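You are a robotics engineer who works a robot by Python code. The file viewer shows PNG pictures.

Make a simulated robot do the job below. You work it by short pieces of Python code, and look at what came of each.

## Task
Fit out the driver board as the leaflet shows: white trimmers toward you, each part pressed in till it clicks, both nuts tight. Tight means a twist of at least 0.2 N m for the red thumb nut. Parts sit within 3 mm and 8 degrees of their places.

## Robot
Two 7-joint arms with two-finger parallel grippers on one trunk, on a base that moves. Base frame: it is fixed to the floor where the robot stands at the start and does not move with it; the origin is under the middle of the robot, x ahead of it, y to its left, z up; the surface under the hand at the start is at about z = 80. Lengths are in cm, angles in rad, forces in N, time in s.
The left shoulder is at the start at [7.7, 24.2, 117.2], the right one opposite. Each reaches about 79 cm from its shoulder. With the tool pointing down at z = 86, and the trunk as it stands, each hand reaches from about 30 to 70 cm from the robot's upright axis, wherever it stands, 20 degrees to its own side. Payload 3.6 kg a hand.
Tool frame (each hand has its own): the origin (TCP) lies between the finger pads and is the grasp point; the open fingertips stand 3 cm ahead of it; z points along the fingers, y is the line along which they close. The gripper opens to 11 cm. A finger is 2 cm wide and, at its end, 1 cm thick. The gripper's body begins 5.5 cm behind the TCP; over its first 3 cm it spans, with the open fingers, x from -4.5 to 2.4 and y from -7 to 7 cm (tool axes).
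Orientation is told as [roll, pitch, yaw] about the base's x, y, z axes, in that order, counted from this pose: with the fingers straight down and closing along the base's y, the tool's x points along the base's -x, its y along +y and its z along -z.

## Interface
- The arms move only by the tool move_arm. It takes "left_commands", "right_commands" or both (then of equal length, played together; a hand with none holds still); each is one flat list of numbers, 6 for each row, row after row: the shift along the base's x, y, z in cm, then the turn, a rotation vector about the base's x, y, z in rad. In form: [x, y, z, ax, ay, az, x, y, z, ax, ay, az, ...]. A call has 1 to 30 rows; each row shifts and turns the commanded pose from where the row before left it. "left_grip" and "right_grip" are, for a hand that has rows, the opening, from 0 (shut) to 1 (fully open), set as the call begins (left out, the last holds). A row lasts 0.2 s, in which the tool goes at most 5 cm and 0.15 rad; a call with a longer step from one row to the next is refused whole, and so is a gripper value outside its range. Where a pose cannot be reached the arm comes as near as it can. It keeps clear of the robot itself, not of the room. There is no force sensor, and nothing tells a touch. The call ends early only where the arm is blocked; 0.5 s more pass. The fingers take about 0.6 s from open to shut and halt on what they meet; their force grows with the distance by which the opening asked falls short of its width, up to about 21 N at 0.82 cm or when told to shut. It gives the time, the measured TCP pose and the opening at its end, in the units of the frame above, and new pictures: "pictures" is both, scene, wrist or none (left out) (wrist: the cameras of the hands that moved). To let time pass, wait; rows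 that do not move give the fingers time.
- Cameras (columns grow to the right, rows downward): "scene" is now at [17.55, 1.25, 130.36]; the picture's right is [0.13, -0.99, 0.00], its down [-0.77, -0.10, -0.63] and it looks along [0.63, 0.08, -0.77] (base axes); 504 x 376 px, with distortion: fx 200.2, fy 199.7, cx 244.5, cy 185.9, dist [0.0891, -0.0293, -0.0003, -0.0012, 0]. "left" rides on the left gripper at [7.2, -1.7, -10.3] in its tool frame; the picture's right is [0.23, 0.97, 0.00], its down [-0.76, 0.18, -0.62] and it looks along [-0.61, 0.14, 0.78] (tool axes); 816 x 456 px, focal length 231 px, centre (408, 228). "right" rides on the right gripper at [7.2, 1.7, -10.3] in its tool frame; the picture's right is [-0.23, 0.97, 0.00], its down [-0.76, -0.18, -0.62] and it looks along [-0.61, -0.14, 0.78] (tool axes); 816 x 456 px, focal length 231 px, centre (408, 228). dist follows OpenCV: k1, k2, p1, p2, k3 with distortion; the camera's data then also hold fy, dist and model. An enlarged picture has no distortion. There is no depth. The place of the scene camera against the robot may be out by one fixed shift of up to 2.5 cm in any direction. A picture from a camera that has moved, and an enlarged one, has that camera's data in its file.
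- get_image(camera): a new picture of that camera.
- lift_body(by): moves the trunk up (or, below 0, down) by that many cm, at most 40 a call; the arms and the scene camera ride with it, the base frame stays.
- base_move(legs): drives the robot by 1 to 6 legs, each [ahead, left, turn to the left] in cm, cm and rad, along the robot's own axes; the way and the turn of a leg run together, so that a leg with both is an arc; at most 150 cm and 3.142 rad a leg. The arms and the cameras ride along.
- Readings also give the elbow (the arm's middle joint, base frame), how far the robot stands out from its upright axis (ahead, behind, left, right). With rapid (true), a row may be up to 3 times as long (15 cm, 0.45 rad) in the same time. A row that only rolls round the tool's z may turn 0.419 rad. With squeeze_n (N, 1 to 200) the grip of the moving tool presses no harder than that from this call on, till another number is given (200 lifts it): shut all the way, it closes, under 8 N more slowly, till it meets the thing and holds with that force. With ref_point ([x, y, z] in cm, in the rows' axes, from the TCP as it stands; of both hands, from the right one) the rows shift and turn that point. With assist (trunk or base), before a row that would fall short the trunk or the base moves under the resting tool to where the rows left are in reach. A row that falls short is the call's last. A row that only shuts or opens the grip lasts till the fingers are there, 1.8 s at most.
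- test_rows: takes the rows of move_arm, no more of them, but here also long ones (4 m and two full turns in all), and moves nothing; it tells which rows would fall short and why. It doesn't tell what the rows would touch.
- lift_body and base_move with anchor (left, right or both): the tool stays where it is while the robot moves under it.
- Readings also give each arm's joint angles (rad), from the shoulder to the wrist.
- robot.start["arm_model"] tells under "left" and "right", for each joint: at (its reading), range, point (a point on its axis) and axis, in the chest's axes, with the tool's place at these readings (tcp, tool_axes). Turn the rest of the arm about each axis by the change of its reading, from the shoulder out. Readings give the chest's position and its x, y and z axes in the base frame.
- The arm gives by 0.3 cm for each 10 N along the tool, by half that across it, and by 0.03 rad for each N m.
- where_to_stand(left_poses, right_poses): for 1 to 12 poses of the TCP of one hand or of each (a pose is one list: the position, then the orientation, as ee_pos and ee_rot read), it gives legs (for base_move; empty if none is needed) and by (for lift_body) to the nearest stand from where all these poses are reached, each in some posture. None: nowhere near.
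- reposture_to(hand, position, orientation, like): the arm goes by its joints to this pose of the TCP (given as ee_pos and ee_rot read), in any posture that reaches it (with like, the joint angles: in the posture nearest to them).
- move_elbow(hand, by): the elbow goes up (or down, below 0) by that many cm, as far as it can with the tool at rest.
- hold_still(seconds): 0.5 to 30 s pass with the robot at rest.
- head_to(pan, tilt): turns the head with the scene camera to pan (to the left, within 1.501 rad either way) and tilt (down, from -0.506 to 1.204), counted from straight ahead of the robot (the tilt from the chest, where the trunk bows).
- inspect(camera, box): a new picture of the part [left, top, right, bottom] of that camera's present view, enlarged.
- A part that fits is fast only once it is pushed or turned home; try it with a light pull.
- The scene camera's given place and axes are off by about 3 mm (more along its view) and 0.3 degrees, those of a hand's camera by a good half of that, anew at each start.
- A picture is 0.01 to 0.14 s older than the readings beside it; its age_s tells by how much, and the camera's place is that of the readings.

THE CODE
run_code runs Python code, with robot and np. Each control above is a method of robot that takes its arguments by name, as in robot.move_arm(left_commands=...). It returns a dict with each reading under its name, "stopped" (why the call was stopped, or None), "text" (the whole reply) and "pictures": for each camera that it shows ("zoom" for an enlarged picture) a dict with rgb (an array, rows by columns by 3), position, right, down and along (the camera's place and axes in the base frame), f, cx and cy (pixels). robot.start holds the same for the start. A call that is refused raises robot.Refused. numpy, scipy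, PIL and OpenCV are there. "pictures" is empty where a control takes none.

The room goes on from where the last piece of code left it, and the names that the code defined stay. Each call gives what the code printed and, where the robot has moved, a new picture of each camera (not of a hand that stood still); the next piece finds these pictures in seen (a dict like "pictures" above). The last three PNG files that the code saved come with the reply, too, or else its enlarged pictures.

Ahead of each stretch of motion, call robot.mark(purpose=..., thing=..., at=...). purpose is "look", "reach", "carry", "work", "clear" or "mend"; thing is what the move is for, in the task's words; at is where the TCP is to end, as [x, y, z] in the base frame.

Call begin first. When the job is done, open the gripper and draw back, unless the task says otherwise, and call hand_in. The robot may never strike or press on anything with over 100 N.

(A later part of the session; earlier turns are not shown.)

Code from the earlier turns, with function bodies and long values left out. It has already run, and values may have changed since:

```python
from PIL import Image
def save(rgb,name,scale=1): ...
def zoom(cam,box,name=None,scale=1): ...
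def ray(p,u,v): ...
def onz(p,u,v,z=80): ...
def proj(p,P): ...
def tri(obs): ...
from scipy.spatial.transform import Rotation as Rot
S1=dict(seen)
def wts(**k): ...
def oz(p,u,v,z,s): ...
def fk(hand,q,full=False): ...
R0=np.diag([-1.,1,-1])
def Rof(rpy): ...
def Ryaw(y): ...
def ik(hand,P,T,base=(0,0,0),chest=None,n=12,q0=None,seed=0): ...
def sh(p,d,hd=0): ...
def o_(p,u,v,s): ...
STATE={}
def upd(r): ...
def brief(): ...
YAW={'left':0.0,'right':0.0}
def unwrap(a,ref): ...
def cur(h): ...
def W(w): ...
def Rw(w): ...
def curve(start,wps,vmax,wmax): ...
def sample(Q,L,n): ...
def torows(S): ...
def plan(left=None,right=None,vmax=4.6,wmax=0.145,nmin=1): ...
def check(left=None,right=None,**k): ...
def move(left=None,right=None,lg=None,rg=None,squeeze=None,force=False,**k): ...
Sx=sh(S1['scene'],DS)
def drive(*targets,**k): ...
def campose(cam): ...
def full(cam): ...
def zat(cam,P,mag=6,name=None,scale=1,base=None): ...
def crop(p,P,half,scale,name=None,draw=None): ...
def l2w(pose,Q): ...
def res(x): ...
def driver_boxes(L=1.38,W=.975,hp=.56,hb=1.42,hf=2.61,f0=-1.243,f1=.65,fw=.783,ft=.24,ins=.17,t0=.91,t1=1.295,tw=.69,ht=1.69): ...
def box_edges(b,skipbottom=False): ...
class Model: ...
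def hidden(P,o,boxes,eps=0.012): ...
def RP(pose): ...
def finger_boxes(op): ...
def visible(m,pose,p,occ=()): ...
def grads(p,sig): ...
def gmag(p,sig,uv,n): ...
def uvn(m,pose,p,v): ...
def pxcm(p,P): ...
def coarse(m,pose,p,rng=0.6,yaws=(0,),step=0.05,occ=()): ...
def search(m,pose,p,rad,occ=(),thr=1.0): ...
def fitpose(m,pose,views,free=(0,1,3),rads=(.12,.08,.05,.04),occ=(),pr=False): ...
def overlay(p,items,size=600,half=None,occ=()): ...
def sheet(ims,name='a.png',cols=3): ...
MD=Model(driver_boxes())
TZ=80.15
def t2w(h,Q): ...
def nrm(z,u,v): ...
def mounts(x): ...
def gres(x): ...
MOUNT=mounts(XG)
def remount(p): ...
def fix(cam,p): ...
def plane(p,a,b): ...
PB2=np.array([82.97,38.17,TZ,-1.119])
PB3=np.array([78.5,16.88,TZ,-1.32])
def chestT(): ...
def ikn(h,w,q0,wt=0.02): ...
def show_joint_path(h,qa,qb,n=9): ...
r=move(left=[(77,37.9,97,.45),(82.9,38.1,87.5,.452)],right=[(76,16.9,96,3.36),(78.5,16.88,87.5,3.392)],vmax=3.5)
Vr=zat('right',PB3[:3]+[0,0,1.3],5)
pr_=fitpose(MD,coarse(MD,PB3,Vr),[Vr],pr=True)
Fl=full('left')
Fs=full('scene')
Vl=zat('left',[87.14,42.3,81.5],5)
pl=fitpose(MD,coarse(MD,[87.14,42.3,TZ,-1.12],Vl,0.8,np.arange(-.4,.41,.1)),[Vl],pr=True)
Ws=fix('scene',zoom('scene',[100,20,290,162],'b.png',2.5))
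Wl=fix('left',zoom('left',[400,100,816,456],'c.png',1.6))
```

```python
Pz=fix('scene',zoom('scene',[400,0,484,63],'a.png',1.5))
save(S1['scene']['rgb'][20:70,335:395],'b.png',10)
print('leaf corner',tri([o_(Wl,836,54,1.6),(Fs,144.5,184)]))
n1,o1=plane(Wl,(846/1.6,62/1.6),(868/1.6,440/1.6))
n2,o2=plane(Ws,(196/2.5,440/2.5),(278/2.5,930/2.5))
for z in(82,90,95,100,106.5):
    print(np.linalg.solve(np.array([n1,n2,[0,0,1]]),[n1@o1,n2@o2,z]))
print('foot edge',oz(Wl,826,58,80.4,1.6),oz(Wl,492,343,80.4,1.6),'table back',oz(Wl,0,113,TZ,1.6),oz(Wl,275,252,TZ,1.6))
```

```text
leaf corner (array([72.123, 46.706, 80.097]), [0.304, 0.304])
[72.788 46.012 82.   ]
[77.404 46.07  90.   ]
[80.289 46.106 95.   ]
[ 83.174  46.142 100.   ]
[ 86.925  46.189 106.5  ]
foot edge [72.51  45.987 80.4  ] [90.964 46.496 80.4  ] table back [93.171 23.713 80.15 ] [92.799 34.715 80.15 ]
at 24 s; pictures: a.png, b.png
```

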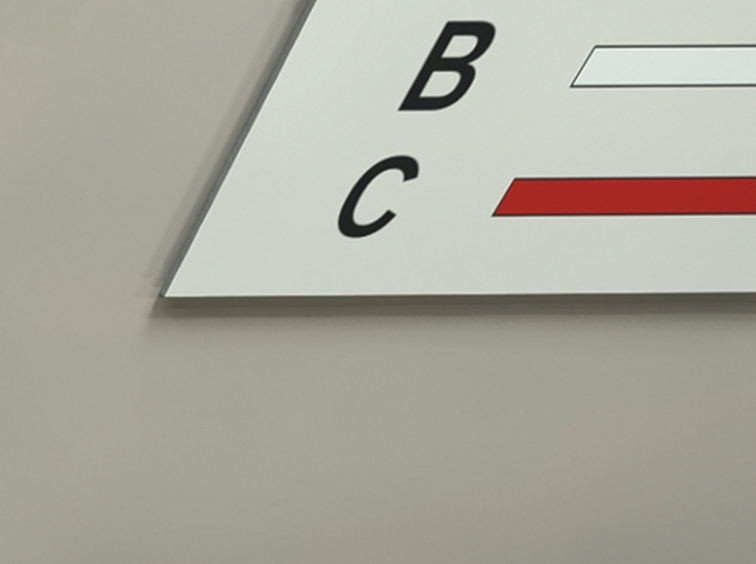

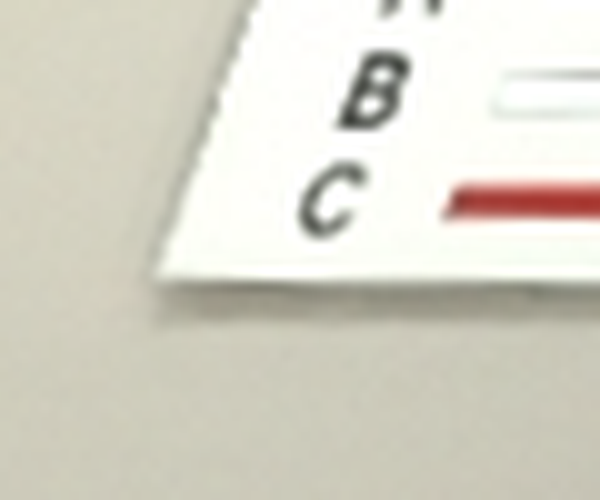

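```python
print('poster',tri([o_(Pz,163,296,1.5),(Sx,335+15.0,20+27.3)]), tri([o_(Pz,493,215,1.5),(Sx,335+43.9,20+21.4)]))
def boxpts(b,st=0.7):
    g=[np.linspace(b[2*i],b[2*i+1],max(2,int((b[2*i+1]-b[2*i])/st)+1)) for i in range(3)]
    return np.stack(np.meshgrid(*g),-1).reshape(-1,3)
def handpts(h,op=5):
    P=[boxpts((-2.4,2.4,-5.7,5.7,-10.6,-5.5)),boxpts((-4.5,-2.4,-1.3,1.3,-9.5,-5.5)),boxpts((-1,1,op/2,op/2+1.5,-5.5,0)),boxpts((-1,1,-op/2-1.5,-op/2,-5.5,0)),boxpts((-1,1,op/2,op/2+1,0,3)),boxpts((-1,1,-op/2-1,-op/2,0,3))]
    a=np.linspace(0,6.28,24); P+=[np.c_[3.7*np.cos(a),3.7*np.sin(a),np.full(24,z)] for z in np.arange(-16,-10.5,1)]
    c,Rc=MOUNT[h]; P.append(boxpts((-1.4,1.4,-1.4,1.4,-2.9,0.2))@Rc.T+c)
    return np.concatenate(P)
LA=np.array([71.9,46.0,80.4]); LU=np.array([15.0,0,26.1]); LL=np.linalg.norm(LU); LU/=LL; LN=np.array([LU[2],0,-LU[0]])
def d_leaf(P):
    Q=P-LA; a=Q@LU; n=Q@LN; y=Q[:,1]
    return np.sqrt(np.maximum(np.maximum(-a,a-LL),0)**2+np.maximum(np.maximum(-n,n-.4),0)**2+np.maximum(np.maximum(-y,y-41),0)**2)
def tilted(P,yaw,a,b=0,grip=0.4):
    # tool pose whose point (0,0,3-grip) lies at P; a: lean about closing axis, b: about tool x
    R=Ryaw(yaw)@Rot.from_euler('y',a).as_matrix()@Rot.from_euler('x',b).as_matrix()
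    e=Rot.from_matrix(R@R0.T).as_euler('xyz'); p=np.array(P)-R@[0,0,3-grip]
    return np.array([*p,unwrap(e[2],yaw),e[0],e[1]])
HP=handpts('left')
for yaw in (0.287,0.287+np.pi/2):
  for a in (-20,-15,-10,0,10,15,20):
    w=tilted([87.25,42.32,81.35],yaw,np.radians(a)); R=Rw(w); P=HP@R.T+w[:3]; wr=w[:3]-19*R[:,2]
    print('yaw %.2f a %d'%(yaw,a),'hand %.1f'%d_leaf(P).min(),'wrist',wr.round(1),'%.1f'%(d_leaf(wr[None])[0]-4.4),'xmax %.1f'%P[:,0].max(),'cam z %.1f'%(R@MOUNT['left'][0]+w[:3])[2])
```

```text
poster (array([ 95.724, -19.606, 106.987]), [0.135, 0.135]) (array([ 95.971, -27.271, 108.596]), [0.055, 0.055])
yaw 0.29 a -20 hand 0.1 wrist [ 80.2  40.2 101.6] 2.3 xmax 89.3 cam z 90.9
yaw 0.29 a -15 hand 0.2 wrist [ 81.9  40.7 102.2] 1.3 xmax 89.8 cam z 91.9
yaw 0.29 a -10 hand 0.9 wrist [ 83.7  41.3 102.6] 0.4 xmax 90.5 cam z 92.8
yaw 0.29 a 0 hand 1.4 wrist [ 87.2  42.3 103. ] -0.4 xmax 91.9 cam z 94.3
yaw 0.29 a 10 hand 3.2 wrist [ 90.8  43.4 102.6] 1.2 xmax 94.0 cam z 95.4
yaw 0.29 a 15 hand 4.3 wrist [ 92.6  43.9 102.2] 2.6 xmax 95.4 cam z 95.7
yaw 0.29 a 20 hand 5.0 wrist [ 94.3  44.4 101.6] 4.2 xmax 96.8 cam z 96.0
yaw 1.86 a -20 hand 6.3 wrist [ 89.3  35.2 101.6] 7.1 xmax 94.8 cam z 90.9
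yaw 1.86 a -15 hand 5.5 wrist [ 88.8  37.  102.2] 5.3 xmax 94.5 cam z 91.9
yaw 1.86 a -10 hand 4.3 wrist [ 88.3  38.7 102.6] 3.4 xmax 94.2 cam z 92.8
yaw 1.86 a 0 hand 1.4 wrist [ 87.2  42.3 103. ] -0.4 xmax 93.6 cam z 94.3
yaw 1.86 a 10 hand 0.0 wrist [ 86.2  45.9 102.6] -3.5 xmax 93.0 cam z 95.4
yaw 1.86 a 15 hand 0.0 wrist [ 85.7  47.7 102.2] -3.7 xmax 92.8 cam z 95.7
yaw 1.86 a 20 hand 0.0 wrist [ 85.2  49.4 101.6] -3.9 xmax 92.6 cam z 96.0
at 24 s; pictures: none, as the robot has not moved
```

```python
def grip(h,op,squeeze=None):
    a={h+'_commands':[0]*6,h+'_grip':op/11}
    if squeeze is not None: a['squeeze_n']=squeeze
    return upd(robot.move_arm(**a))
def inhand(h,pose):
    R,t=RP(pose); tp=np.array(STATE[h+'_ee_pos']); tR=Rof(STATE[h+'_ee_rot']); return tR.T@R,tR.T@(t-tp)
def held(h,G):
    tp=np.array(STATE[h+'_ee_pos']); tR=Rof(STATE[h+'_ee_rot']); e=Rot.from_matrix(tR@G[0]).as_euler('xyz'); return np.array([*(tp+tR@G[1]),e[2],e[0],e[1]])
robot.mark(purpose='reach',thing='blue driver',at=[78.37,16.79,83.97])
r=move(right=[(78.37,16.79,83.97,unwrap(-1.323-np.pi/2,3.39))],vmax=1.5)
Vr=zat('right',pr_[:3]+[0,0,1.3],4.5)
p1=fitpose(MD,coarse(MD,pr_,Vr,.3),[Vr],pr=True); p2=fitpose(MD,p1,[Vr],free=(0,1,2,3),pr=True)
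print(inhand('right',p1)[1],inhand('right',p2)[1]); brief()
sheet([overlay(Vr,[(MD,p2)],500)])
```

```text
check 4 rows: every row is in reach
  fit [78.606, 16.781, 80.15, -1.327, 0.0, 0.0] n 655 med px 0.54
  fit [78.591, 16.78, 80.124, -1.326, 0.0, 0.0] n 654 med px 0.53
[0.07  0.074 3.71 ] [0.055 0.07  3.736]
t 24.9 base [14.15, 18.72, 0.002] chest [23.68, 18.81, 107.8] pitch 0.266 out [74.5, 30.0, 37.7, 30.2]
  left [82.73, 38.11, 87.46] [-0.001, -0.002, 0.454] open 5.01 q [1.908, 0.297, -1.794, 0.817, 2.309, -1.77, 1.504] elb [56.01, 49.38, 108.94]
  right [78.52, 16.85, 83.86] [0.004, -0.001, -2.89] open 4.98 q [1.545, -0.073, -1.028, 0.798, 1.716, -2.161, -1.902] elb [55.58, -0.56, 99.66]
at 25 s; pictures: scene, right, a.png
```

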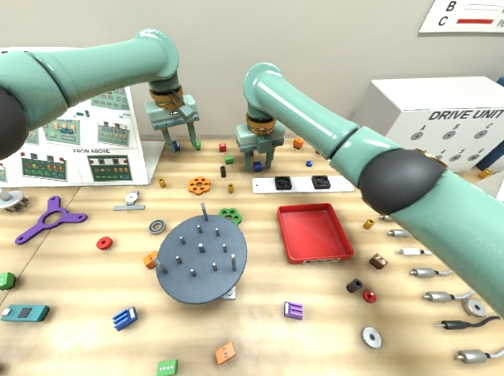

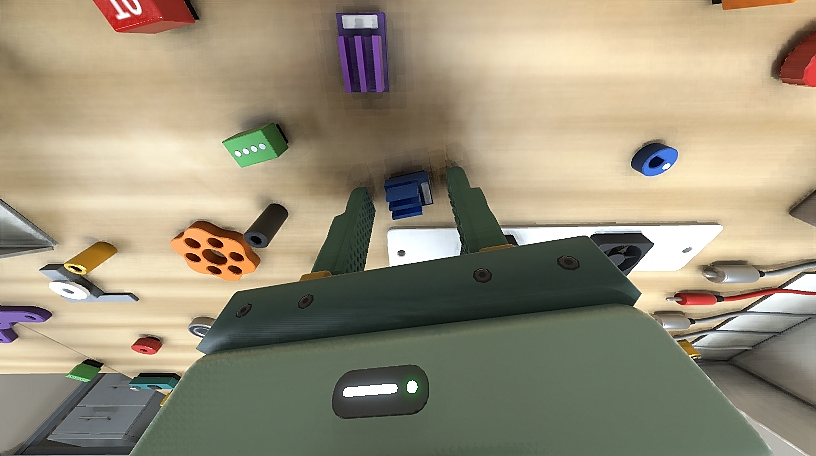

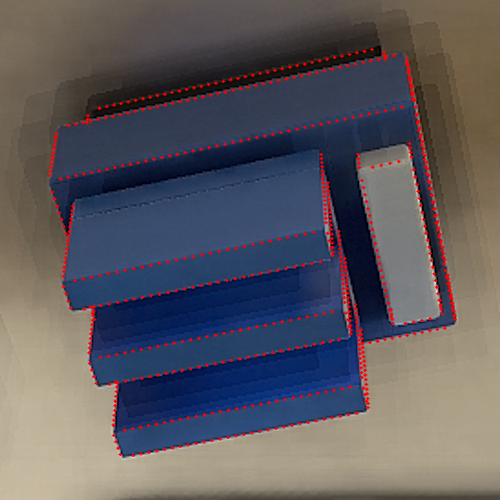

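```python
G={}; G['right']=inhand('right',p2)
robot.mark(purpose='reach',thing='blue driver',at=[78.5,16.8,83.9])
grip('right',0); print(STATE['right_opening'])
robot.mark(purpose='carry',thing='blue driver',at=[68,8,97])
r=move(right=[(78.3,16.7,89,3.39),(68,8,97,3.0)],vmax=4)
def measure_held(h,m,G0,mag=4.5,free=(0,1,2,3,4,5),c=(0,0,1.3)):
    po=held(h,G0); V=zat(h,RP(po)[0]@np.array(c)+po[:3],mag)
    p1=fitpose(m,coarse(m,po,V,.3),[V]); p2=fitpose(m,p1,[V],free=free,rads=(.08,.05,.04,.03))
    g=inhand(h,p2); rv=Rot.from_matrix(g[0]@G0[0].T).as_rotvec()
    print(' held',h,'t',g[1],'was',G0[1],'drot',rv,'axes u',g[0][:,0],'z',g[0][:,2],'open',STATE[h+'_opening'])
    return g,V,p2
g,V,po=measure_held('right',MD,G['right']); brief()
sheet([overlay(V,[(MD,po)],600)])
```

```text
2.71
check 7 rows: every row is in reach
 held right t [ 0.027 -0.023  3.697] was [0.055 0.07  3.736] drot [0.009 0.003 0.001] axes u [-0.008  1.     0.013] z [-0.004  0.013 -1.   ] open 2.71
t 27.4 base [14.15, 18.72, 0.002] chest [23.68, 18.82, 107.8] pitch 0.266 out [74.4, 30.0, 37.7, 42.4]
  left [82.72, 38.12, 87.44] [-0.001, -0.002, 0.454] open 5.01 q [1.908, 0.297, -1.794, 0.817, 2.309, -1.77, 1.504] elb [56.09, 49.13, 108.57]
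  right [67.95, 7.93, 97.17] [0.002, -0.004, 2.995] open 2.71 q [1.815, 0.45, -1.257, 1.635, 2.48, -2.395, -0.906] elb [54.63, -16.32, 107.81]
at 27 s; pictures: scene, right, a.png
```

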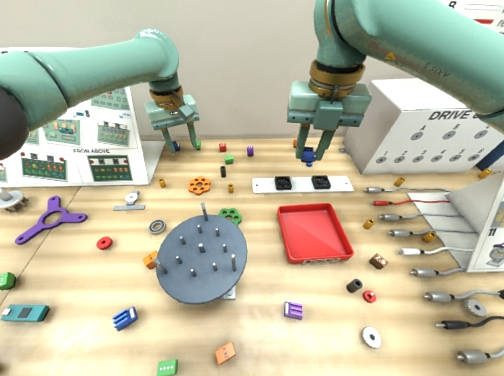

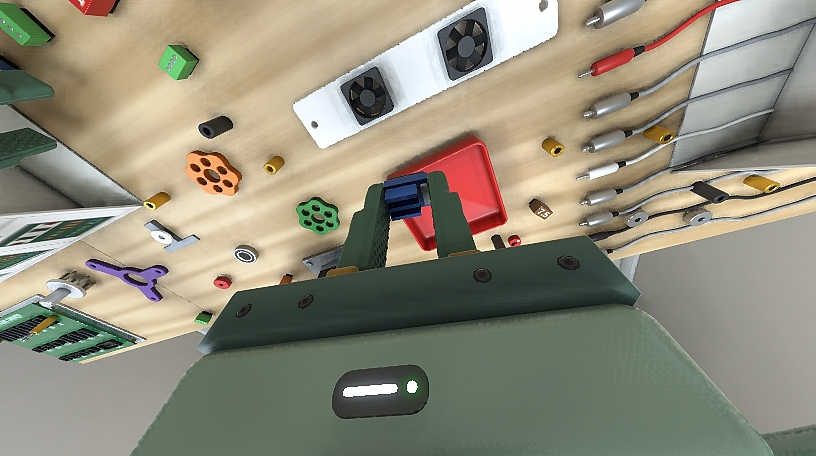

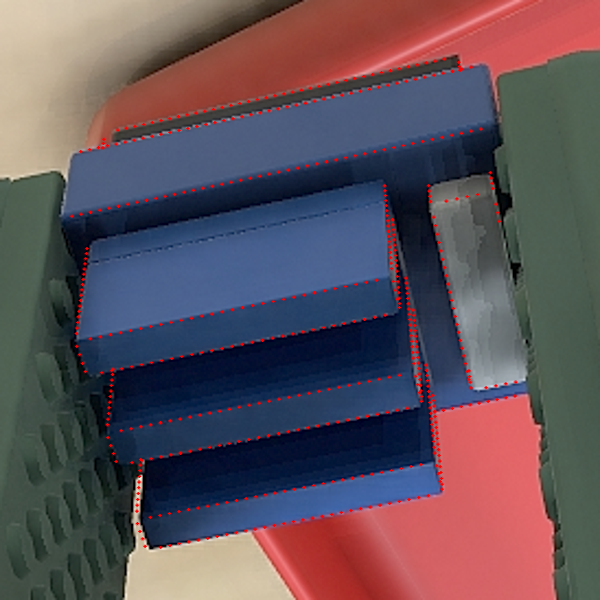

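```python
G['right']=g
robot.mark(purpose='reach',thing='blue driver beside the leaflet',at=[82.7,38.1,87.5])
r=upd(robot.base_move(legs=[[0,0,-0.26]],anchor='left')); YAW['right']-=.26; print(r['text'][-500:]); brief()
```

```text
6, 53.82, 110.19]
right_ee_pos: [63.32, -5.57, 97.2]
right_ee_rot: [0.0, -0.004, 2.735]
right_opening: 2.71
right_joint angles: [1.817, 0.45, -1.258, 1.635, 2.48, -2.395, -0.908]
right_elbow: [44.27, -25.88, 107.53]
trunk travel left (down, up): [-19.1, 57.3]
robot x, y, heading: [14.2, 19.39, -0.256]
stands out: [67.3, 31.3, 52.5, 42.3]
chest position: [23.15, 16.49, 107.71]
chest axes: [[0.9323, -0.248, -0.2632], [0.257, 0.9664, -0.0002], [0.2544, -0.0674, 0.9647]]
head pan, tilt: [0.0, 0.852]
t 30.1 base [14.2, 19.39, -0.256] chest [23.15, 16.49, 107.71] pitch 0.266 out [67.3, 31.3, 52.5, 42.3]
  left [82.71, 38.08, 87.42] [-0.001, 0.002, 0.455] open 5.01 q [2.004, 0.838, -1.878, 1.297, 2.251, -1.712, 1.669] elb [58.76, 53.82, 110.19]
  right [63.32, -5.57, 97.2] [0.0, -0.004, 2.735] open 2.71 q [1.817, 0.45, -1.258, 1.635, 2.48, -2.395, -0.908] elb [44.27, -25.88, 107.53]
at 30 s; pictures: scene, right
```

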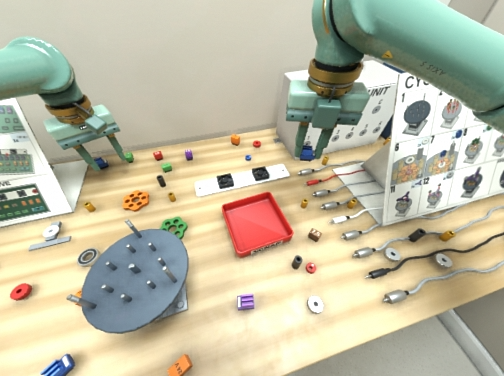

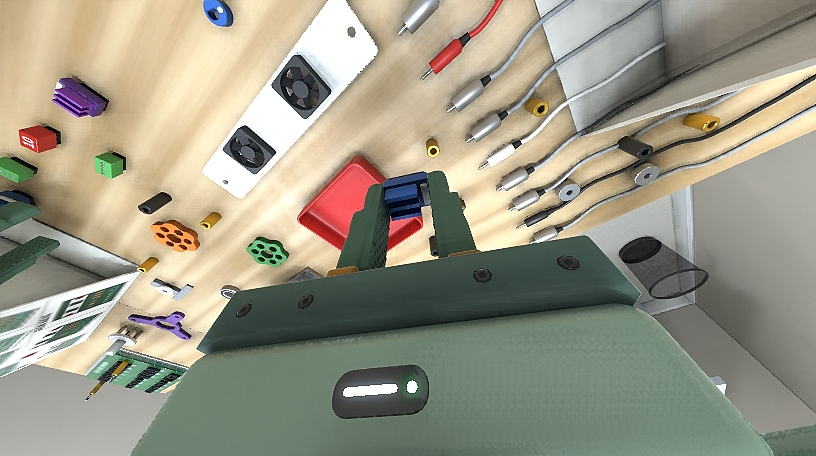

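```python
def clearance(h,wps,op=5,dist=None,**k):
    S=plan(**{h:wps},vmax=1.5,wmax=.08)[h]; q=np.array(STATE[h+'_joint angles']); Cc,c=chestT(); HPn=handpts(h,op); out=[]
    for w in S:
        P=HPn@Rw(w).T+w[:3]; q,e=ikn(h,w,q); pts=fk(h,q,True)[2]@Cc.T+c
        fa=pts[3]+(pts[5]-pts[3])*np.linspace(0,1,20)[:,None]
        out.append([d_leaf(P).min(),d_leaf(fa).min()-4.4,95.8-P[:,0].max(),e,pts[3][2]])
    out=np.array(out); print('clear hand %.1f arm %.1f wall %.1f ik %.2f elbow z %.1f'%(out[:,0].min(),out[:,1].min(),out[:,2].min(),out[:,3].max(),out[:,4].min()),'q',q.round(2))
PB2=np.array([87.25,42.32,TZ,-1.284])
lean=np.radians(-11)
wh=tilted([87.25,42.32,84.6],1.858,lean); wg=tilted([87.25,42.32,TZ+0.92+0.4],1.858,lean)
wm=tilted([85,39.6,85.3],1.25,lean*.9)
print(wm,wh,wg)
clearance('left',[wm,wh,wg],op=4.0); check(left=[wm,wh,wg])
```

```text
[84.859 39.176 87.861  1.25   0.    -0.173] [87.391 41.844 87.152  1.858  0.    -0.192] [87.391 41.844 84.022  1.858  0.    -0.192]
clear hand 1.7 arm 1.9 wall 1.5 ik 0.00 elbow z 109.2 q [ 1.96  0.58 -2.13  0.81  2.37 -1.71  2.81]
check 12 rows: every row is in reach
at 30 s; pictures: scene
```

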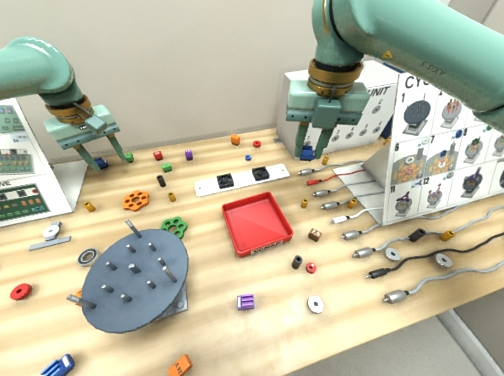

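```python
robot.mark(purpose='reach',thing='blue driver beside the leaflet',at=wh[:3].tolist())
r=move(left=[wm,wh],lg=4.0,vmax=2.5); brief()
def locate(h,m,p0,mag=5,rng=.6,yaws=(0,),c=1.3,occ=()):
    V=zat(h,np.array(p0[:3])+[0,0,c],mag)
    p1=fitpose(m,coarse(m,p0,V,rng,yaws,occ=occ),[V],pr=True,occ=occ); p2=fitpose(m,p1,[V],free=(0,1,2,3),pr=True,occ=occ)
    return V,p1,p2
Vl,p1,p2=locate('left',MD,PB2)
sheet([overlay(Vl,[(MD,p2)],500)])
```

```text
check 11 rows: every row is in reach
t 32.8 base [14.2, 19.39, -0.256] chest [23.15, 16.48, 107.71] pitch 0.266 out [73.9, 31.3, 47.1, 42.4]
  left [87.34, 41.76, 87.11] [-0.002, -0.196, 1.864] open 4.03 q [2.019, 0.602, -2.101, 0.846, 2.386, -1.798, 2.866] elb [61.31, 47.29, 110.29]
  right [63.33, -5.56, 97.2] [0.0, -0.004, 2.737] open 2.71 q [1.817, 0.45, -1.258, 1.635, 2.48, -2.395, -0.908] elb [44.27, -25.88, 107.53]
  fit [87.376, 42.329, 80.15, -1.281, 0.0, 0.0] n 676 med px 0.63
  fit [87.397, 42.29, 80.221, -1.28, 0.0, 0.0] n 675 med px 0.54
at 33 s; pictures: scene, left, a.png
```

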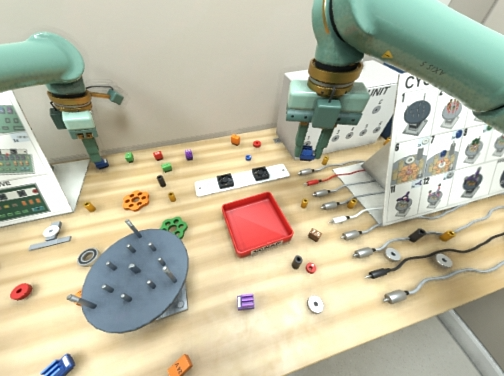

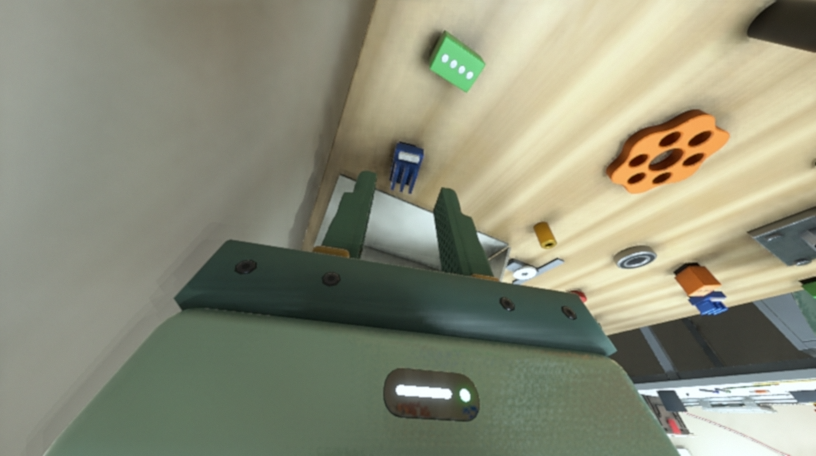

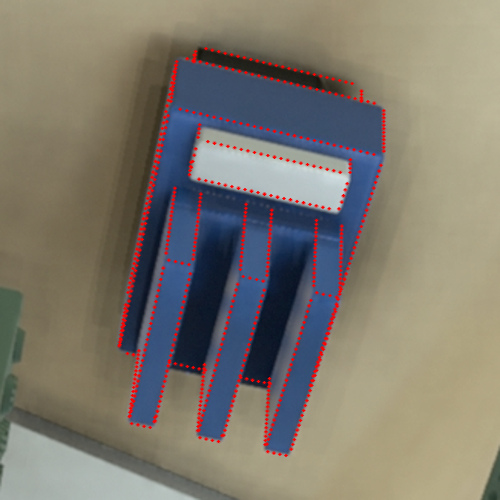

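```python
pp=(p1+p2)/2
wg=tilted([pp[0],pp[1],pp[2]+0.9+0.4],pp[3]+np.pi,lean)
robot.mark(purpose='reach',thing='blue driver beside the leaflet',at=wg[:3].tolist())
r=move(left=[wg],vmax=1.5)
Vl,p1,p2=locate('left',MD,pp,4.5,.3); G['left']=inhand('left',p2); print(G['left'])
ok=abs(G['left'][1][1])<.3
if ok:
    grip('left',0); print(STATE['left_opening'])
    g,V,po=measure_held('left',MD,G['left']); G['left']=g
    sheet([overlay(V,[(MD,po)],500)])
brief()
```

```text
check 3 rows: every row is in reach
  fit [87.399, 42.224, 80.185, -1.282, 0.0, 0.0] n 662 med px 0.61
  fit [87.423, 42.178, 80.252, -1.283, 0.0, 0.0] n 661 med px 0.49
(array([[ 0.981,  0.003, -0.194],
       [ 0.003, -1.   , -0.001],
       [-0.194,  0.   , -0.981]]), array([ 0.266, -0.107,  3.911]))
1.92
 held left t [ 0.281 -0.025  3.951] was [ 0.266 -0.107  3.911] drot [ 0.005  0.009 -0.005] axes u [ 0.979 -0.001 -0.203] z [-0.203  0.005 -0.979] open 1.92
t 34.3 base [14.2, 19.39, -0.256] chest [23.15, 16.48, 107.72] pitch 0.266 out [74.0, 31.3, 46.7, 42.4]
  left [87.51, 41.67, 84.16] [0.001, -0.196, 1.851] open 1.92 q [1.953, 0.592, -2.087, 0.819, 2.342, -1.735, 2.824] elb [61.76, 47.08, 108.91]
  right [63.33, -5.56, 97.2] [0.0, -0.004, 2.737] open 2.71 q [1.817, 0.45, -1.258, 1.635, 2.482, -2.395, -0.908] elb [44.27, -25.88, 107.53]
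at 34 s; pictures: scene, left, a.png
```

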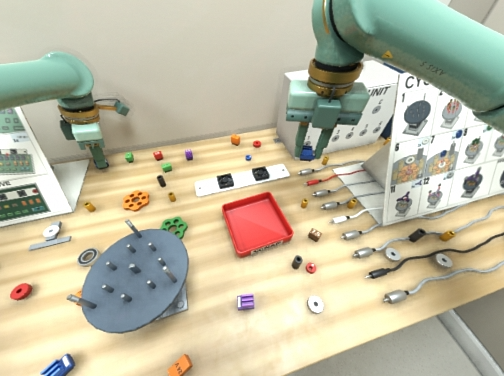

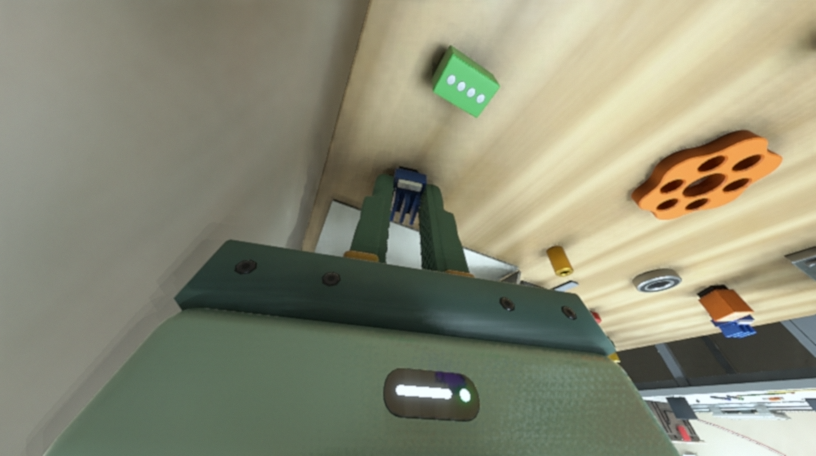

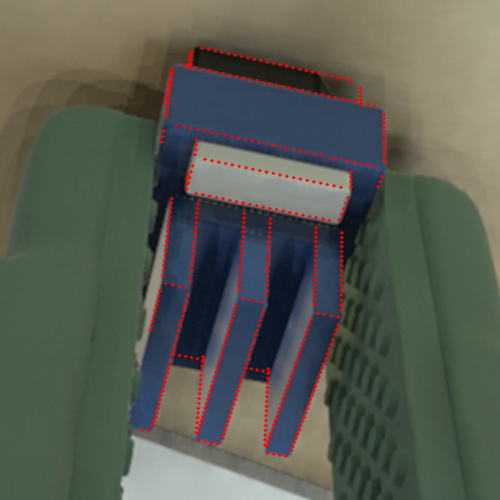

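```python
def rel(x,y,z,yaw,roll=0,pitch=0):
    bx,by,th=STATE['robot x, y, heading']; p=Rot.from_euler('z',th).apply([x,y,0])
    return np.array([bx+p[0],by+p[1],z,yaw+th,roll,pitch])
wl=[tilted([87.2,41.6,84.8],1.85,lean),tilted([81,34,90],1.45,lean),rel(51,13,103,0.04,0,lean)]
wr=[rel(50,-15,103,1.61)]
clearance('left',wl,op=2)
robot.mark(purpose='carry',thing='blue drivers',at=wl[-1][:3].tolist())
r=move(left=wl,right=wr,vmax=4); brief()
```

```text
clear hand 3.8 arm 2.1 wall 1.4 ik 0.00 elbow z 108.8 q [ 2.24  0.62 -1.6   1.88  2.41 -1.98  1.95]
check 17 rows: every row is in reach
t 38.2 base [14.2, 19.39, -0.256] chest [23.36, 16.29, 107.5] pitch 0.268 out [55.7, 31.3, 46.4, 45.9]
  left [66.78, 19.33, 102.98] [0.001, -0.189, -0.21] open 1.92 q [2.293, 0.628, -1.656, 1.883, 2.419, -1.93, 1.922] elb [58.95, 48.36, 118.75]
  right [58.79, -7.78, 102.98] [0.001, 0.001, 1.357] open 2.71 q [2.251, 0.606, -1.628, 1.775, 2.635, -2.061, 0.26] elb [39.22, -28.51, 117.76]
at 38 s; pictures: scene, right, left
```

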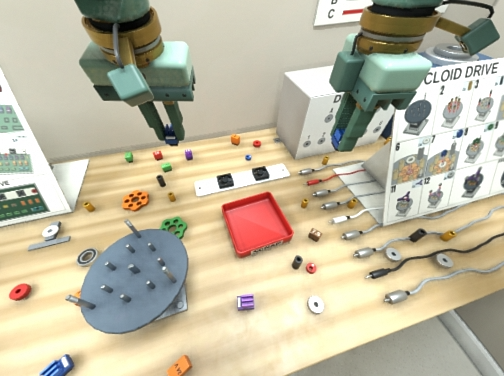

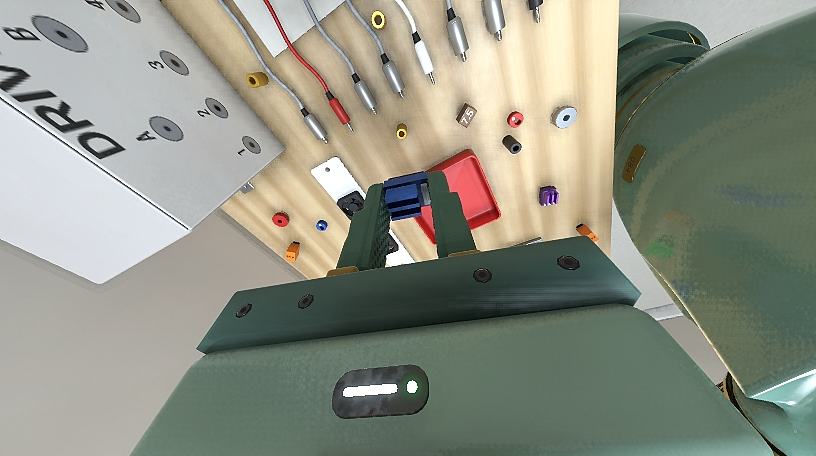

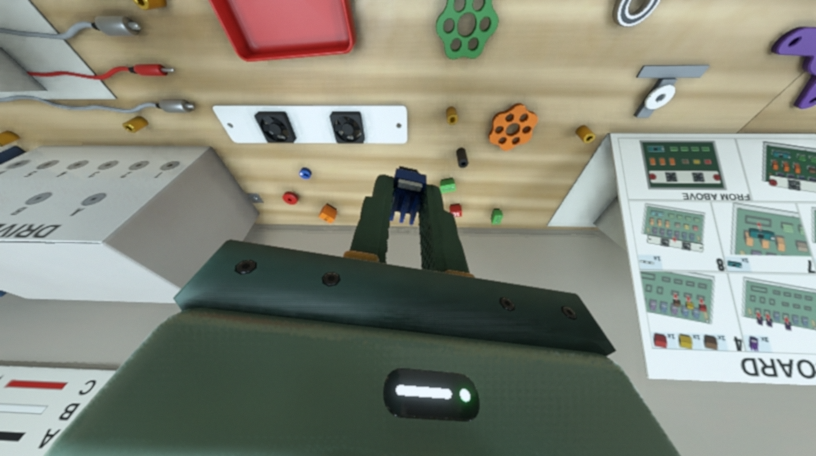

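```python
robot.mark(purpose='carry',thing='blue drivers',at=[58,111,103])
r=drive((8,34,0),(7,98,0)); brief()
```

```text
t 43.2 base [7.22, 97.2, 0.0] chest [16.88, 96.88, 107.46] pitch 0.268 out [55.7, 31.8, 46.3, 45.9]
  left [58.11, 110.86, 102.83] [0.003, -0.19, 0.048] open 1.92 q [2.293, 0.627, -1.658, 1.883, 2.417, -1.929, 1.922] elb [42.92, 137.03, 118.55]
  right [57.22, 82.71, 102.86] [0.001, -0.003, 1.613] open 2.71 q [2.251, 0.606, -1.628, 1.775, 2.635, -2.063, 0.258] elb [43.55, 57.46, 117.96]
at 43 s; pictures: scene, right, left
```

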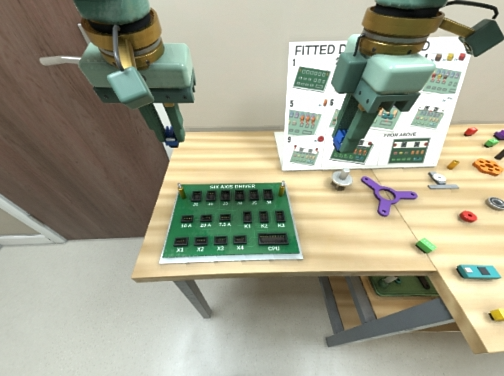

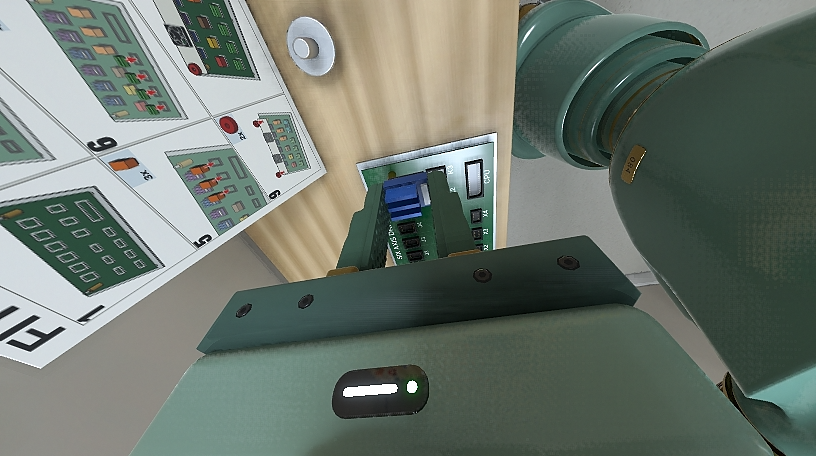

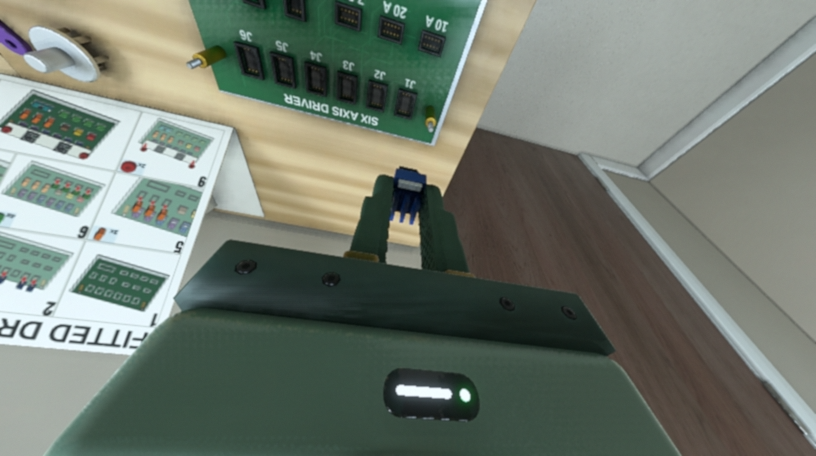

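```python
a=zoom('left',[0,75,230,200],'a.png',1.7)
b=zoom('left',[0,150,240,330],'b.png',1.7)
c=zoom('scene',[380,125,450,175],'c.png',2.2)
im=Image.open('a.png').rotate(180); im.save('a.png'); im=Image.open('b.png').rotate(180); im.save('b.png')
```

```text
at 43 s; pictures: c.png, a.png, b.png
```

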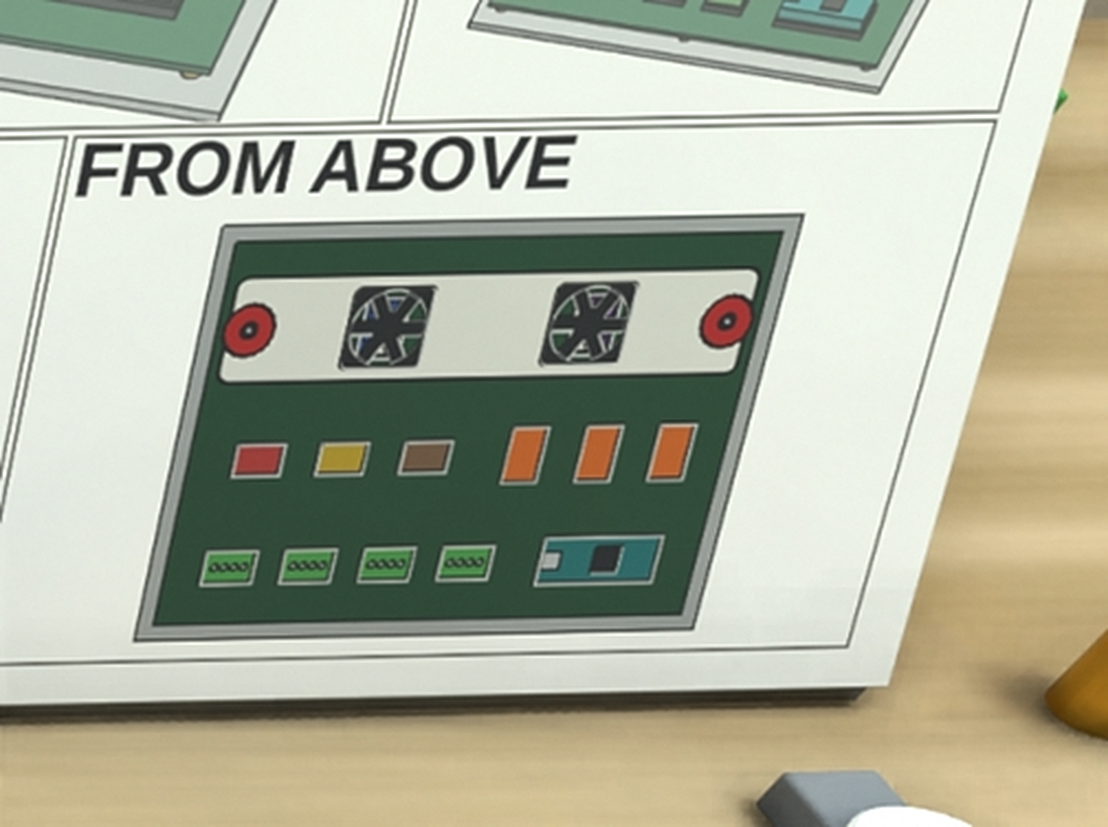

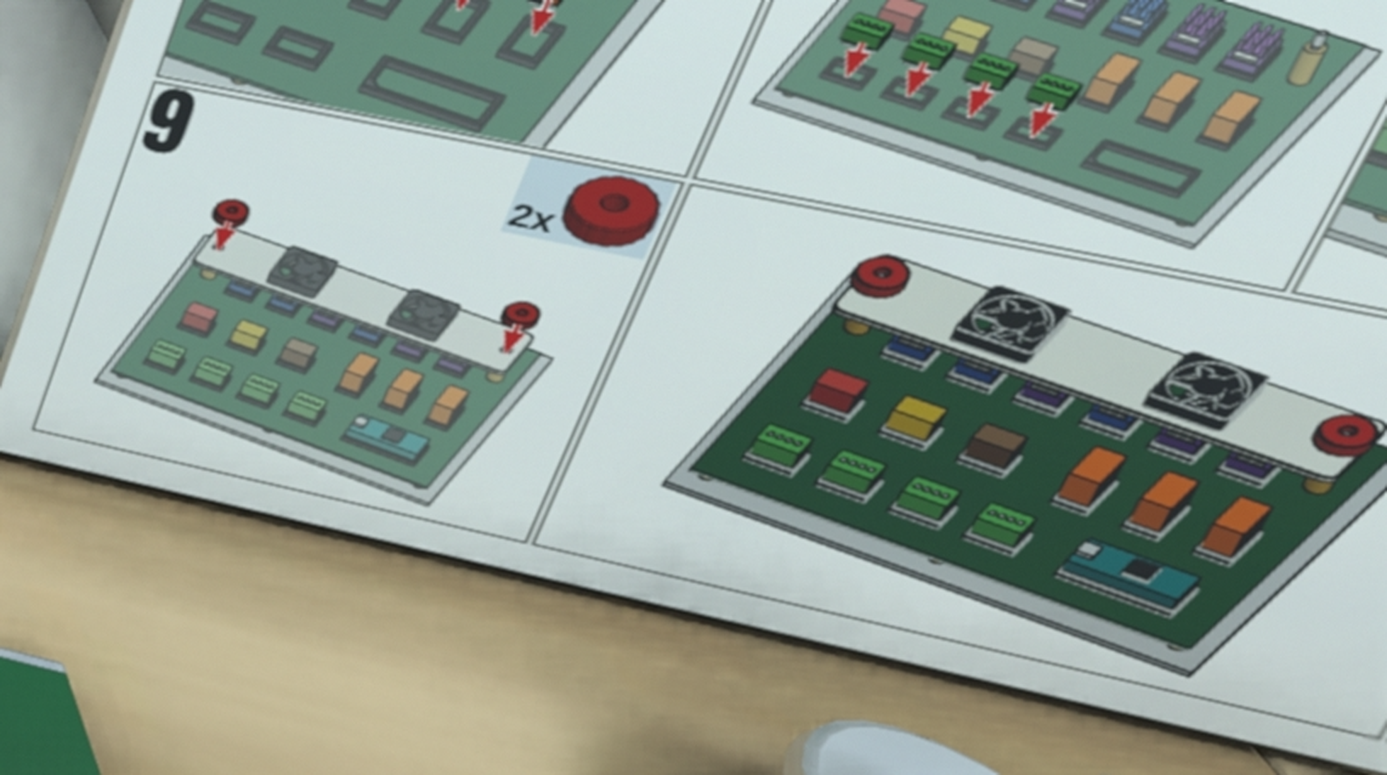

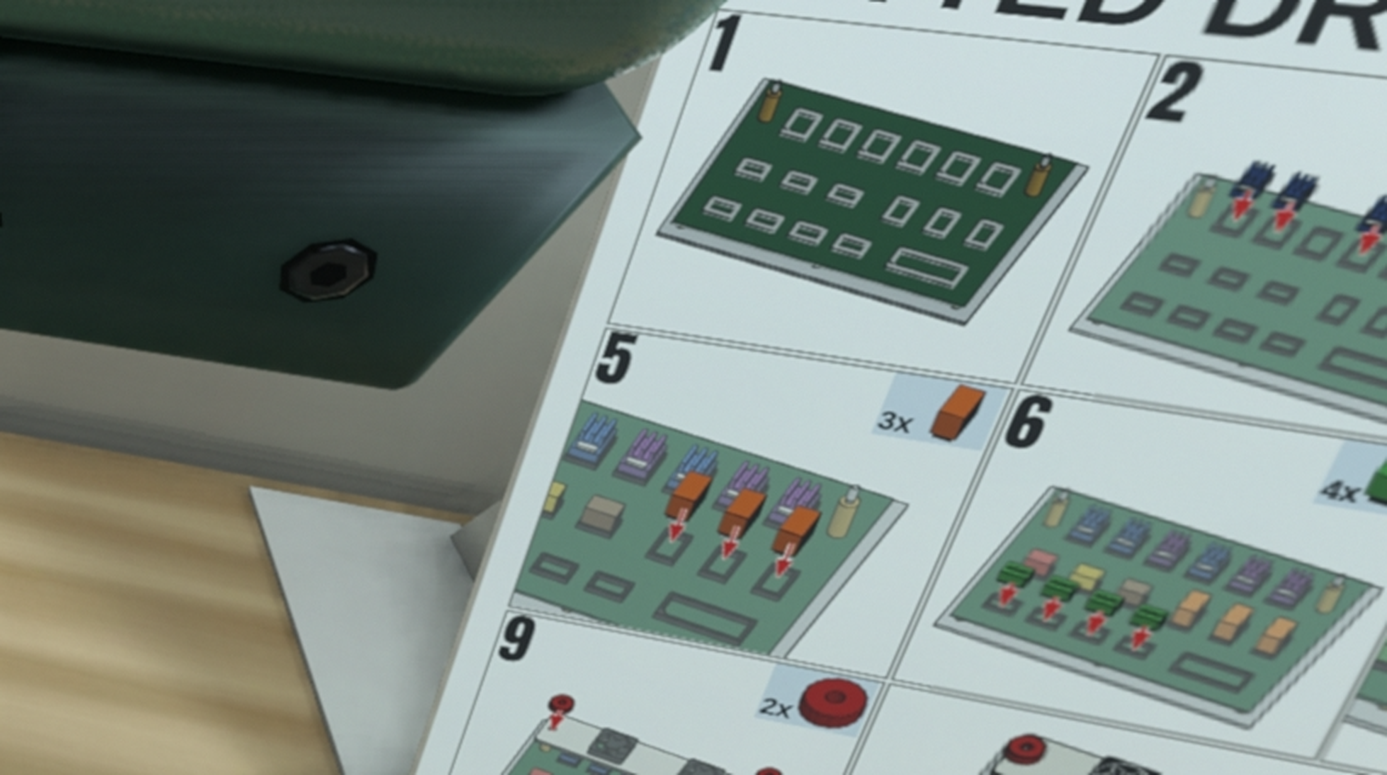

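```python
BS=fix('scene',zoom('scene',[155,165,310,275],'a.png',2.5))
BL1=fix('left',zoom('left',[320,40,460,120],'b.png',1.7))
BL2=fix('left',zoom('left',[180,15,340,105],'c.png',1.7))
```

```text
at 43 s; pictures: a.png, b.png, c.png
```

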